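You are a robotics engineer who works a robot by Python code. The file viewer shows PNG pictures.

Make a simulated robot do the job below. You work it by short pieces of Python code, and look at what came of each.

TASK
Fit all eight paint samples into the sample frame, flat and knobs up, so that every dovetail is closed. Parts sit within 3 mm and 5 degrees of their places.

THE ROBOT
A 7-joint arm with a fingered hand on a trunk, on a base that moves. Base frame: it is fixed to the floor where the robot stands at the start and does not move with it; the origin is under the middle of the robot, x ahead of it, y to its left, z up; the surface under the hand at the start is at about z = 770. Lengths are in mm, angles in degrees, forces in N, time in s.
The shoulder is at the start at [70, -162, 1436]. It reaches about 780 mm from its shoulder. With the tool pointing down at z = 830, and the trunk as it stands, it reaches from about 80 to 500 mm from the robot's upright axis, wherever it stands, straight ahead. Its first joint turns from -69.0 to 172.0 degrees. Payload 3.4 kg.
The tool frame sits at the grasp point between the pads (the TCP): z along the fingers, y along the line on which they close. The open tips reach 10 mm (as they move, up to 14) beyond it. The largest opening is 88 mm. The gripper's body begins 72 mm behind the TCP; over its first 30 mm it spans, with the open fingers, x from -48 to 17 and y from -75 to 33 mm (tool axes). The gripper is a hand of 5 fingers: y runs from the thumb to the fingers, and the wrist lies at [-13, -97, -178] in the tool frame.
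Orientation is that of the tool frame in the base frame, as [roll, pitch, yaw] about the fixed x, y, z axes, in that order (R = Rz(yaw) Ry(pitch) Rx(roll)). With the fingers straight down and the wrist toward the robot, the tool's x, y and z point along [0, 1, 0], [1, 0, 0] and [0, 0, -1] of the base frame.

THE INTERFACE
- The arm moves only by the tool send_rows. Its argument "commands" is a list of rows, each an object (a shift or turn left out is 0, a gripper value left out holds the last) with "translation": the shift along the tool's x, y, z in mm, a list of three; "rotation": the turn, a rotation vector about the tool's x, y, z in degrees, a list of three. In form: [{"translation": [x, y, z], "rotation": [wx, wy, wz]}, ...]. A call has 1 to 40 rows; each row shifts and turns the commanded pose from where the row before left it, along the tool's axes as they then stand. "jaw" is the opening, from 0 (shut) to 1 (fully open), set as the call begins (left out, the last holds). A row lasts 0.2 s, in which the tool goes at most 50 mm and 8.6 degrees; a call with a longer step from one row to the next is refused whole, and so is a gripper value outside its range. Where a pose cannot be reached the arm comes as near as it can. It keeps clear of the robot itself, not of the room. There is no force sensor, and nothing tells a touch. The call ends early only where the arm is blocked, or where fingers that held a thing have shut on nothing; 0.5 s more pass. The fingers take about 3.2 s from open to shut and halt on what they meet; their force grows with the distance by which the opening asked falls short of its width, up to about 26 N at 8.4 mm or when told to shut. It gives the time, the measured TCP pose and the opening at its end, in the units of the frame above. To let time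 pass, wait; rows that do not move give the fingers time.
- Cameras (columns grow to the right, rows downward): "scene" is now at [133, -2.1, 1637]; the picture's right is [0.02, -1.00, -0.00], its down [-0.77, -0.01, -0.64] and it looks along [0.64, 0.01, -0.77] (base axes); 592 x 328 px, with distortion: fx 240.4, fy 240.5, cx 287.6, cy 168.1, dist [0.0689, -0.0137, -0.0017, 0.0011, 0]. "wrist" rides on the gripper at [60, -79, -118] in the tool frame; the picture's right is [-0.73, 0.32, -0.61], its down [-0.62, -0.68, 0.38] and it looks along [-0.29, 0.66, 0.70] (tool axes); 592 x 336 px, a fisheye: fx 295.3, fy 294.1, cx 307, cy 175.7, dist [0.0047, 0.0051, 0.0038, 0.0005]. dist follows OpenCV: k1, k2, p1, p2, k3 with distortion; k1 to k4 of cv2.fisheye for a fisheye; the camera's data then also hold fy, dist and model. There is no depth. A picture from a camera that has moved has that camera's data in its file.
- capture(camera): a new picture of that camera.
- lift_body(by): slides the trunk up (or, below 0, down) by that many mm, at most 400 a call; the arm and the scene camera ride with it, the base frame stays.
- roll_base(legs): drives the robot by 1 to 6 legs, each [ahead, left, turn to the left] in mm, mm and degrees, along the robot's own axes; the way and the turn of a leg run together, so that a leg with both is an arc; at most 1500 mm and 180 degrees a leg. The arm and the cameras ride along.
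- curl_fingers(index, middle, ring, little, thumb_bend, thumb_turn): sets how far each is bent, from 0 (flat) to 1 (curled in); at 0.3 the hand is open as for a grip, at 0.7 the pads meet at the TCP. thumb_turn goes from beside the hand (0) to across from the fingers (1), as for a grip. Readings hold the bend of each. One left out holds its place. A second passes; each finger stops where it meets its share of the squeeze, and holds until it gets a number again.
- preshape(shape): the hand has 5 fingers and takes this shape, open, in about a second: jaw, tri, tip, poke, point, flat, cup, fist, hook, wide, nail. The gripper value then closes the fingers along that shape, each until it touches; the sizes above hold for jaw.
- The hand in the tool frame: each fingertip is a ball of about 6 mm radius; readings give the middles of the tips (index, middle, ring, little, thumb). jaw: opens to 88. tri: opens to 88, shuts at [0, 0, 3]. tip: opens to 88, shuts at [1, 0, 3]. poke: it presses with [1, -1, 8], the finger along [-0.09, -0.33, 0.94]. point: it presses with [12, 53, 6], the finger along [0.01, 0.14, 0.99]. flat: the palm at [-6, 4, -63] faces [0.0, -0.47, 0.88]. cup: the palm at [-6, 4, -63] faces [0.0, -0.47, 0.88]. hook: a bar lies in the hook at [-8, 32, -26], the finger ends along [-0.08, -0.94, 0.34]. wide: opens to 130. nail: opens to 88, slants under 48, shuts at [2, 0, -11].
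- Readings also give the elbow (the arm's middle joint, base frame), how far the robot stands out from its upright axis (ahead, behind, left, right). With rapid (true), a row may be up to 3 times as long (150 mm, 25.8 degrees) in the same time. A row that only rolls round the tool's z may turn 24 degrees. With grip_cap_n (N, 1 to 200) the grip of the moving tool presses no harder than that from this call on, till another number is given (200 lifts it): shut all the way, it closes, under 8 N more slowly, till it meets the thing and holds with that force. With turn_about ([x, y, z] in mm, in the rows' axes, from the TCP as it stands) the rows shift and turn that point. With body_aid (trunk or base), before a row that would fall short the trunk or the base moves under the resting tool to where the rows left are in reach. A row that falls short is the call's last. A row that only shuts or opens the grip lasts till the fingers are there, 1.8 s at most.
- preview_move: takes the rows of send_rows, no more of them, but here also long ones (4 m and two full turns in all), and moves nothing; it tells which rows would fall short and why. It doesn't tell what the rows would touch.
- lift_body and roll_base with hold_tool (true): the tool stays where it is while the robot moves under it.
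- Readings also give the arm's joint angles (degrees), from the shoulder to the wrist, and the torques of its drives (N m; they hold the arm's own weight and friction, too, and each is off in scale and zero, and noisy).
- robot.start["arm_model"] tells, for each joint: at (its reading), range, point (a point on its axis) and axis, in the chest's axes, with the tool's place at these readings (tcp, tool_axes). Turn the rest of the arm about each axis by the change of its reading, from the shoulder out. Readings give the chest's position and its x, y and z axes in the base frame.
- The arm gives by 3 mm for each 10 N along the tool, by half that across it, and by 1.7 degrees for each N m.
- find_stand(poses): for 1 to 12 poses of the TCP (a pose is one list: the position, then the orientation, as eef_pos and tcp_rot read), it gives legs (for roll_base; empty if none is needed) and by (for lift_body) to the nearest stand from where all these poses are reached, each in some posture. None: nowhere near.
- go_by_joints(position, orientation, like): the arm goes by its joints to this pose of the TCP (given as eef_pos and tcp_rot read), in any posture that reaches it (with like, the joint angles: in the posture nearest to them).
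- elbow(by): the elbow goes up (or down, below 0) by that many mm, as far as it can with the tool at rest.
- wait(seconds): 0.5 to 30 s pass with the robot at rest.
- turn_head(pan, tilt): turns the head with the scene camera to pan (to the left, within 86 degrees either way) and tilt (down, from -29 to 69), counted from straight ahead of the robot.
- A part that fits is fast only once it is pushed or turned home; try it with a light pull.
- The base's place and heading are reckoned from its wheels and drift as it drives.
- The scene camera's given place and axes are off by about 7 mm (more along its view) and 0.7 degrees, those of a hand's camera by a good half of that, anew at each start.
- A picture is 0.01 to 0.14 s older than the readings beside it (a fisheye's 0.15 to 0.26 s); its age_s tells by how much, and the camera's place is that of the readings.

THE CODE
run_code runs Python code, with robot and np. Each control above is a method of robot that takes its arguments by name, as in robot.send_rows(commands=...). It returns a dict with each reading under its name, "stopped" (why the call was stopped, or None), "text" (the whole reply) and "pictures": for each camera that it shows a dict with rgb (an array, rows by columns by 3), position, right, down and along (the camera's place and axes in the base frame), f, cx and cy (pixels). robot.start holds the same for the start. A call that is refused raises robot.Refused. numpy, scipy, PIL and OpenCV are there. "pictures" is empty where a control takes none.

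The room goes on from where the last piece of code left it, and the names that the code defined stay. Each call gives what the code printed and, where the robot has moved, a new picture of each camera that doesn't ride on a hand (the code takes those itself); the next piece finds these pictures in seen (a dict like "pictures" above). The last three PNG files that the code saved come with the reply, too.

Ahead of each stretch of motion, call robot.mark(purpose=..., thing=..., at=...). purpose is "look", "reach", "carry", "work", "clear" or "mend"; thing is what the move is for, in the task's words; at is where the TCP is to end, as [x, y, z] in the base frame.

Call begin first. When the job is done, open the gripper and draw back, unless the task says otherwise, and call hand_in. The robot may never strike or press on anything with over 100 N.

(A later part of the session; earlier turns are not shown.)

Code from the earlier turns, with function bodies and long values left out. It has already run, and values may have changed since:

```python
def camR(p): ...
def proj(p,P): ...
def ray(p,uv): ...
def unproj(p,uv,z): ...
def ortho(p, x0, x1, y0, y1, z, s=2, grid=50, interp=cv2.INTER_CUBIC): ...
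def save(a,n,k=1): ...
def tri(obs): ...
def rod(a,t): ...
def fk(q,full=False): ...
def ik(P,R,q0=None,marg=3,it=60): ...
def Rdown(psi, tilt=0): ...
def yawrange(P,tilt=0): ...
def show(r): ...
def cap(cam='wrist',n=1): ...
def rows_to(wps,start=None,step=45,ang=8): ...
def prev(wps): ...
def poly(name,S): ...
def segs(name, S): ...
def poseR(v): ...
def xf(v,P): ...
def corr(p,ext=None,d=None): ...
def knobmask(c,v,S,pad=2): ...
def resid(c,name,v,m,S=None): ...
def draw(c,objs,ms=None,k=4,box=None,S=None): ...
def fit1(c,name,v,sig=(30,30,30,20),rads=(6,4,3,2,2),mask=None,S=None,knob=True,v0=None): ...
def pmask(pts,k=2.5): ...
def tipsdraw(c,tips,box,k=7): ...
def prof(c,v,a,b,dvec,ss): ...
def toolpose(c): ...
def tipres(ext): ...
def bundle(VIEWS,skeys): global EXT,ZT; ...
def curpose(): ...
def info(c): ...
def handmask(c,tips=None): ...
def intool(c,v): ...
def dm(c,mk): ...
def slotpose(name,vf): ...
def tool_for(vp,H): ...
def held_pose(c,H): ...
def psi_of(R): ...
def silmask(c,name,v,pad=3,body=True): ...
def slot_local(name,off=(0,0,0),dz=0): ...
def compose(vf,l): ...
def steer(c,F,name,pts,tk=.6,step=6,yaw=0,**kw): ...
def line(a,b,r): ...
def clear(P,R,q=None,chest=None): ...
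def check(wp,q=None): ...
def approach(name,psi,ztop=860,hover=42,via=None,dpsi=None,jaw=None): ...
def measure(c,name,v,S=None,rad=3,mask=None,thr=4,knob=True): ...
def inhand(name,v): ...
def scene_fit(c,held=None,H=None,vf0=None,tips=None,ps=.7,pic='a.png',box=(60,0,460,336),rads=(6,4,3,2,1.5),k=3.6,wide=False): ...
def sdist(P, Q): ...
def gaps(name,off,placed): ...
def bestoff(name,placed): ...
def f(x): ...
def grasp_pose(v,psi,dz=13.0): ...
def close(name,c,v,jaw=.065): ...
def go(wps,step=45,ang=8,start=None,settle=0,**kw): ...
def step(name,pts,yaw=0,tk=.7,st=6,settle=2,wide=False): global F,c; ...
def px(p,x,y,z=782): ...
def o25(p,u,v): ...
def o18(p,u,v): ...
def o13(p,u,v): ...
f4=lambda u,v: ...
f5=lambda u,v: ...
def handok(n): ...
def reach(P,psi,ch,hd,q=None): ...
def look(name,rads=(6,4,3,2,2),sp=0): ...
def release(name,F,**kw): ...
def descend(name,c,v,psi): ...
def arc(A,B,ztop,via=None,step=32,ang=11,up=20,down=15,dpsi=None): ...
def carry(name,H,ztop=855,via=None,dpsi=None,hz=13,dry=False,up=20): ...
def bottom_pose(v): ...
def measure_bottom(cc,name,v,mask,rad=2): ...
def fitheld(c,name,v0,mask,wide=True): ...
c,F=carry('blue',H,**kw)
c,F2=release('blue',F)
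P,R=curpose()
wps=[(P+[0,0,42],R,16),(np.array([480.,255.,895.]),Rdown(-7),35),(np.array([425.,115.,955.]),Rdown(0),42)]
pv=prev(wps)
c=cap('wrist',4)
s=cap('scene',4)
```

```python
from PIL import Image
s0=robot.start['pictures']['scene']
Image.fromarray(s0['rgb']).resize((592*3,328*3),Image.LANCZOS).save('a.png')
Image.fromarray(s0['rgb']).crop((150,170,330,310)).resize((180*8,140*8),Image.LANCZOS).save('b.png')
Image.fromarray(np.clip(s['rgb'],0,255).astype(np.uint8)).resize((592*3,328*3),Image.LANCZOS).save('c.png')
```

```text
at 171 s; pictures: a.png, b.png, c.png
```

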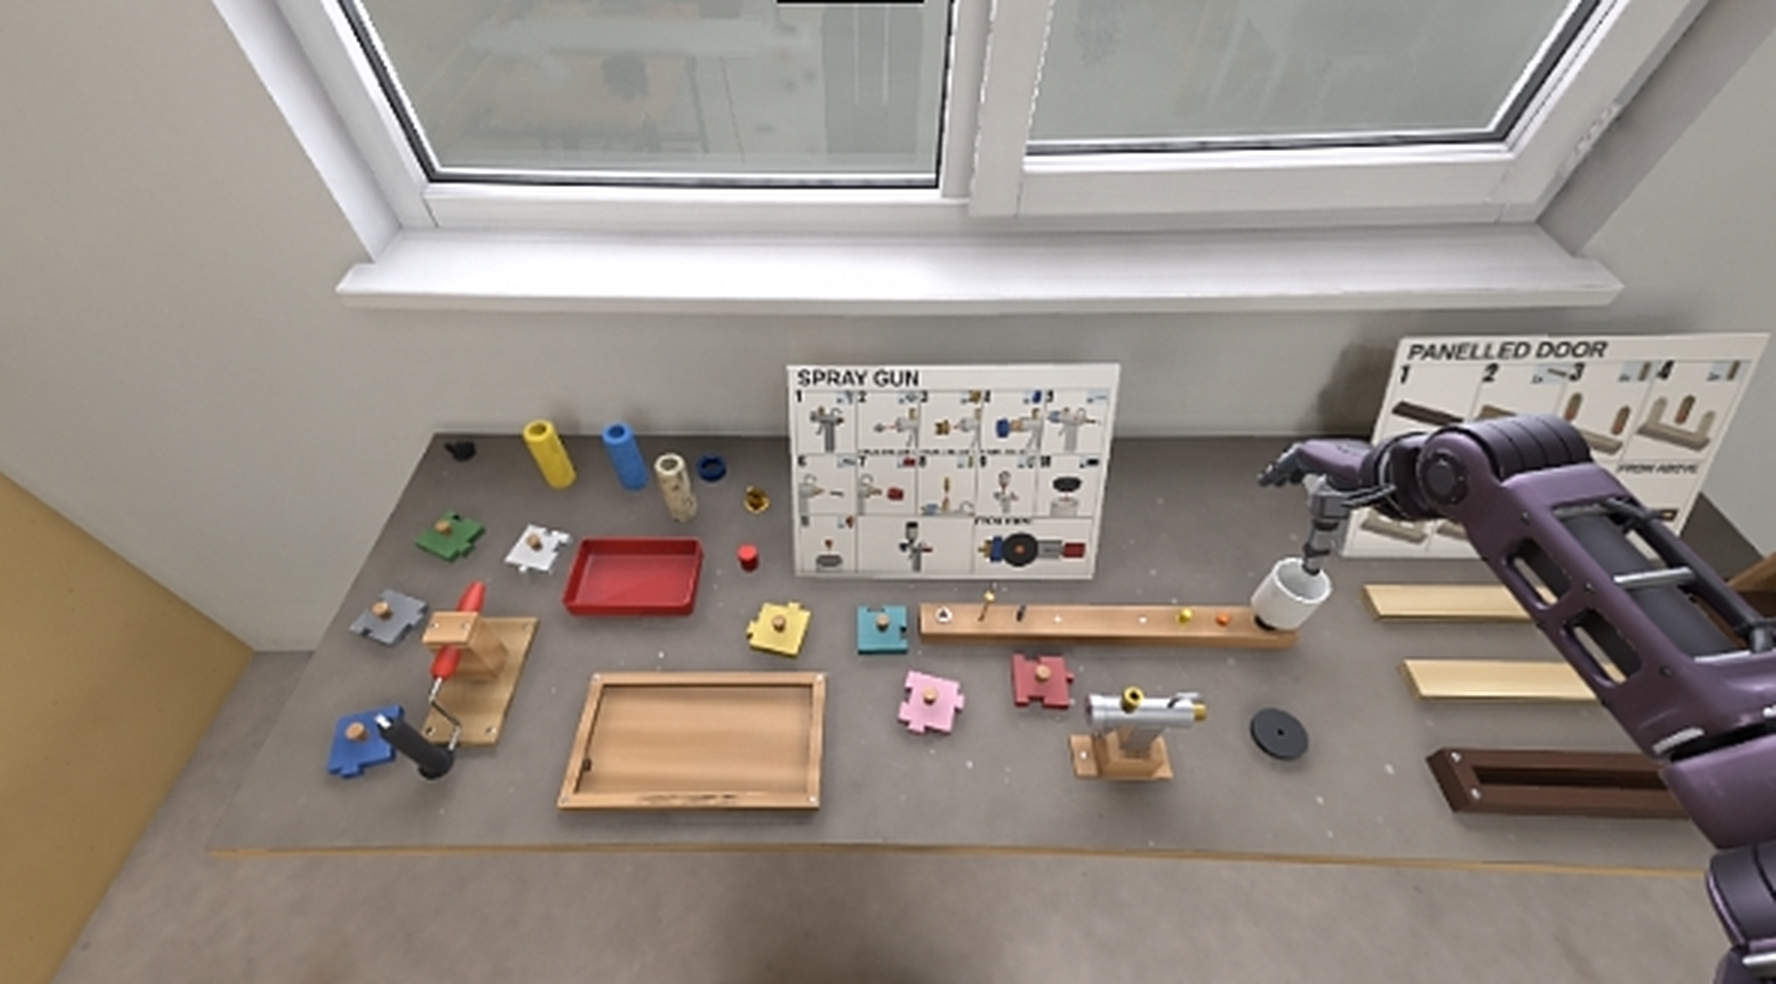

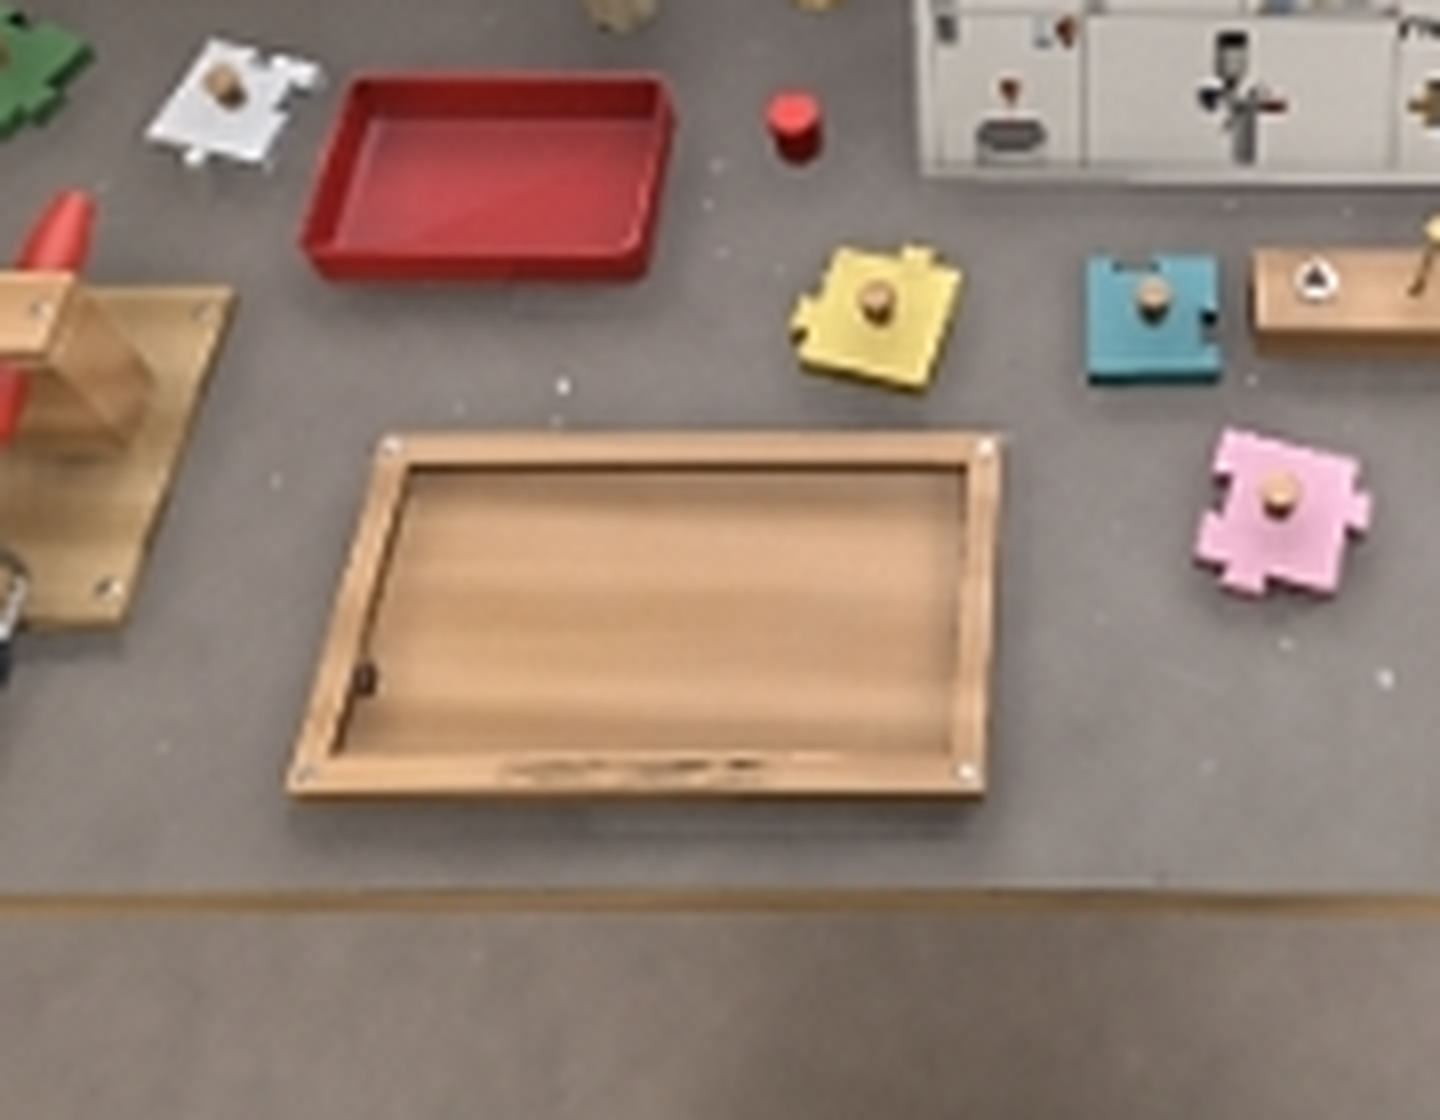

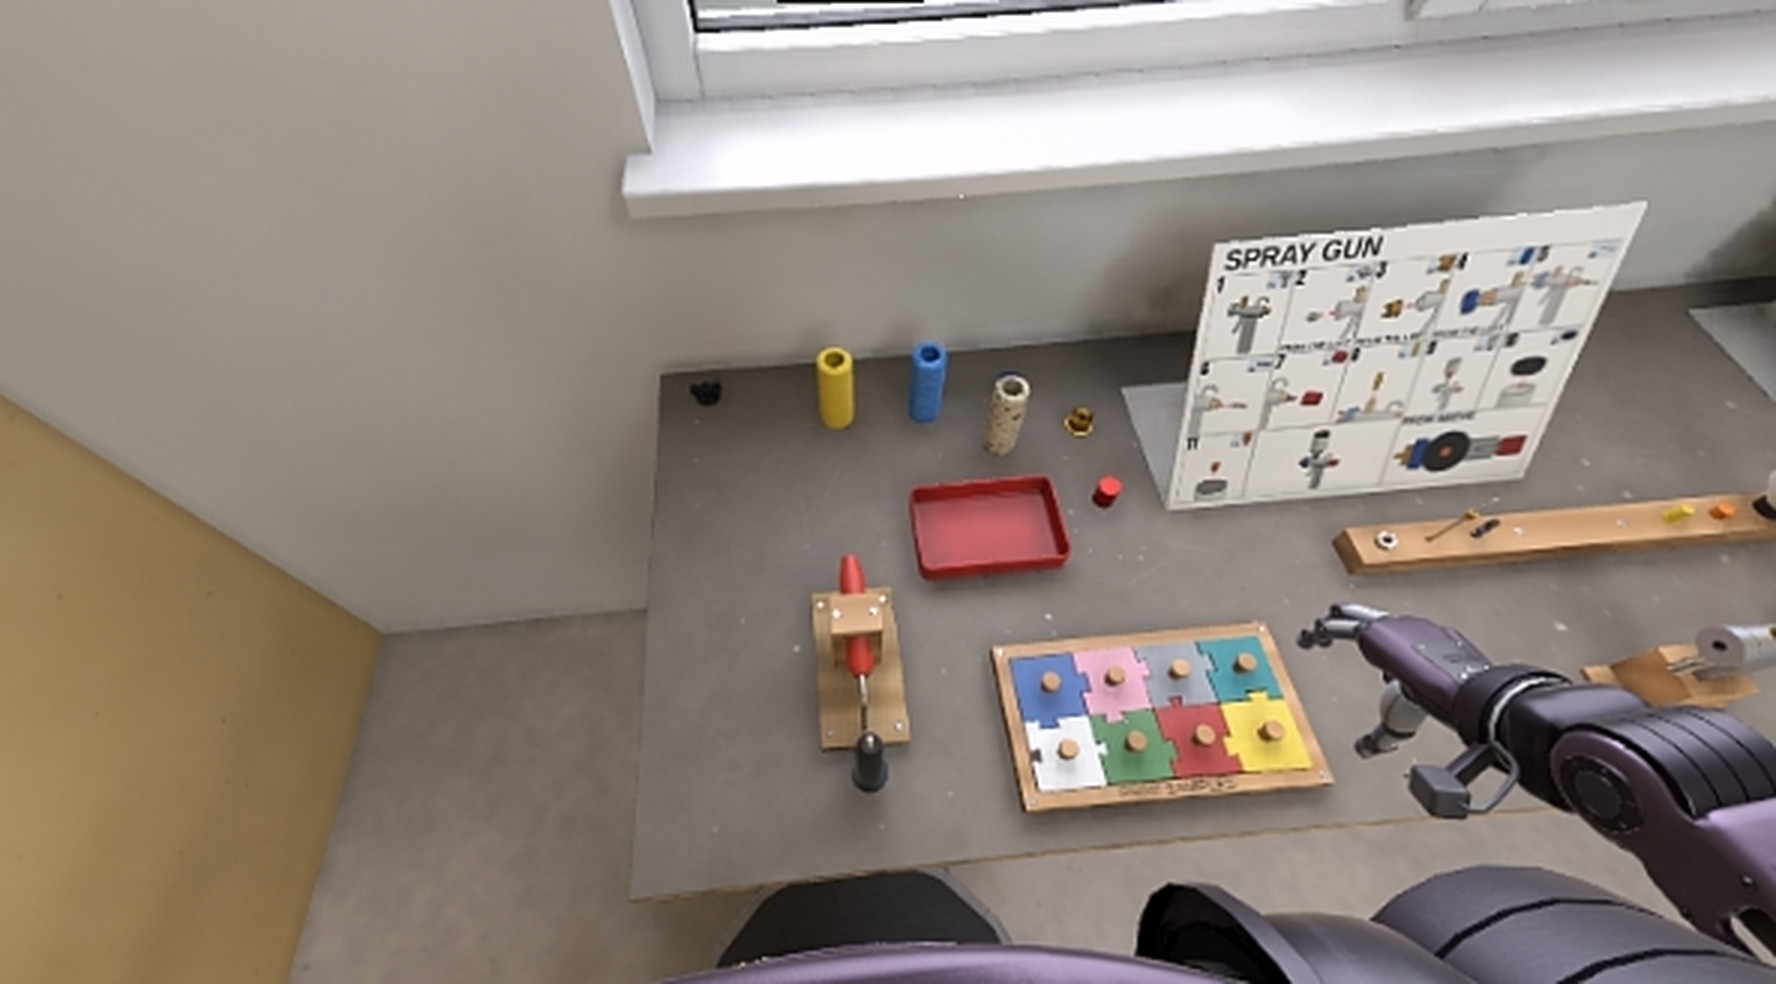

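Request:
hand_in()

```text
Handed in.
```

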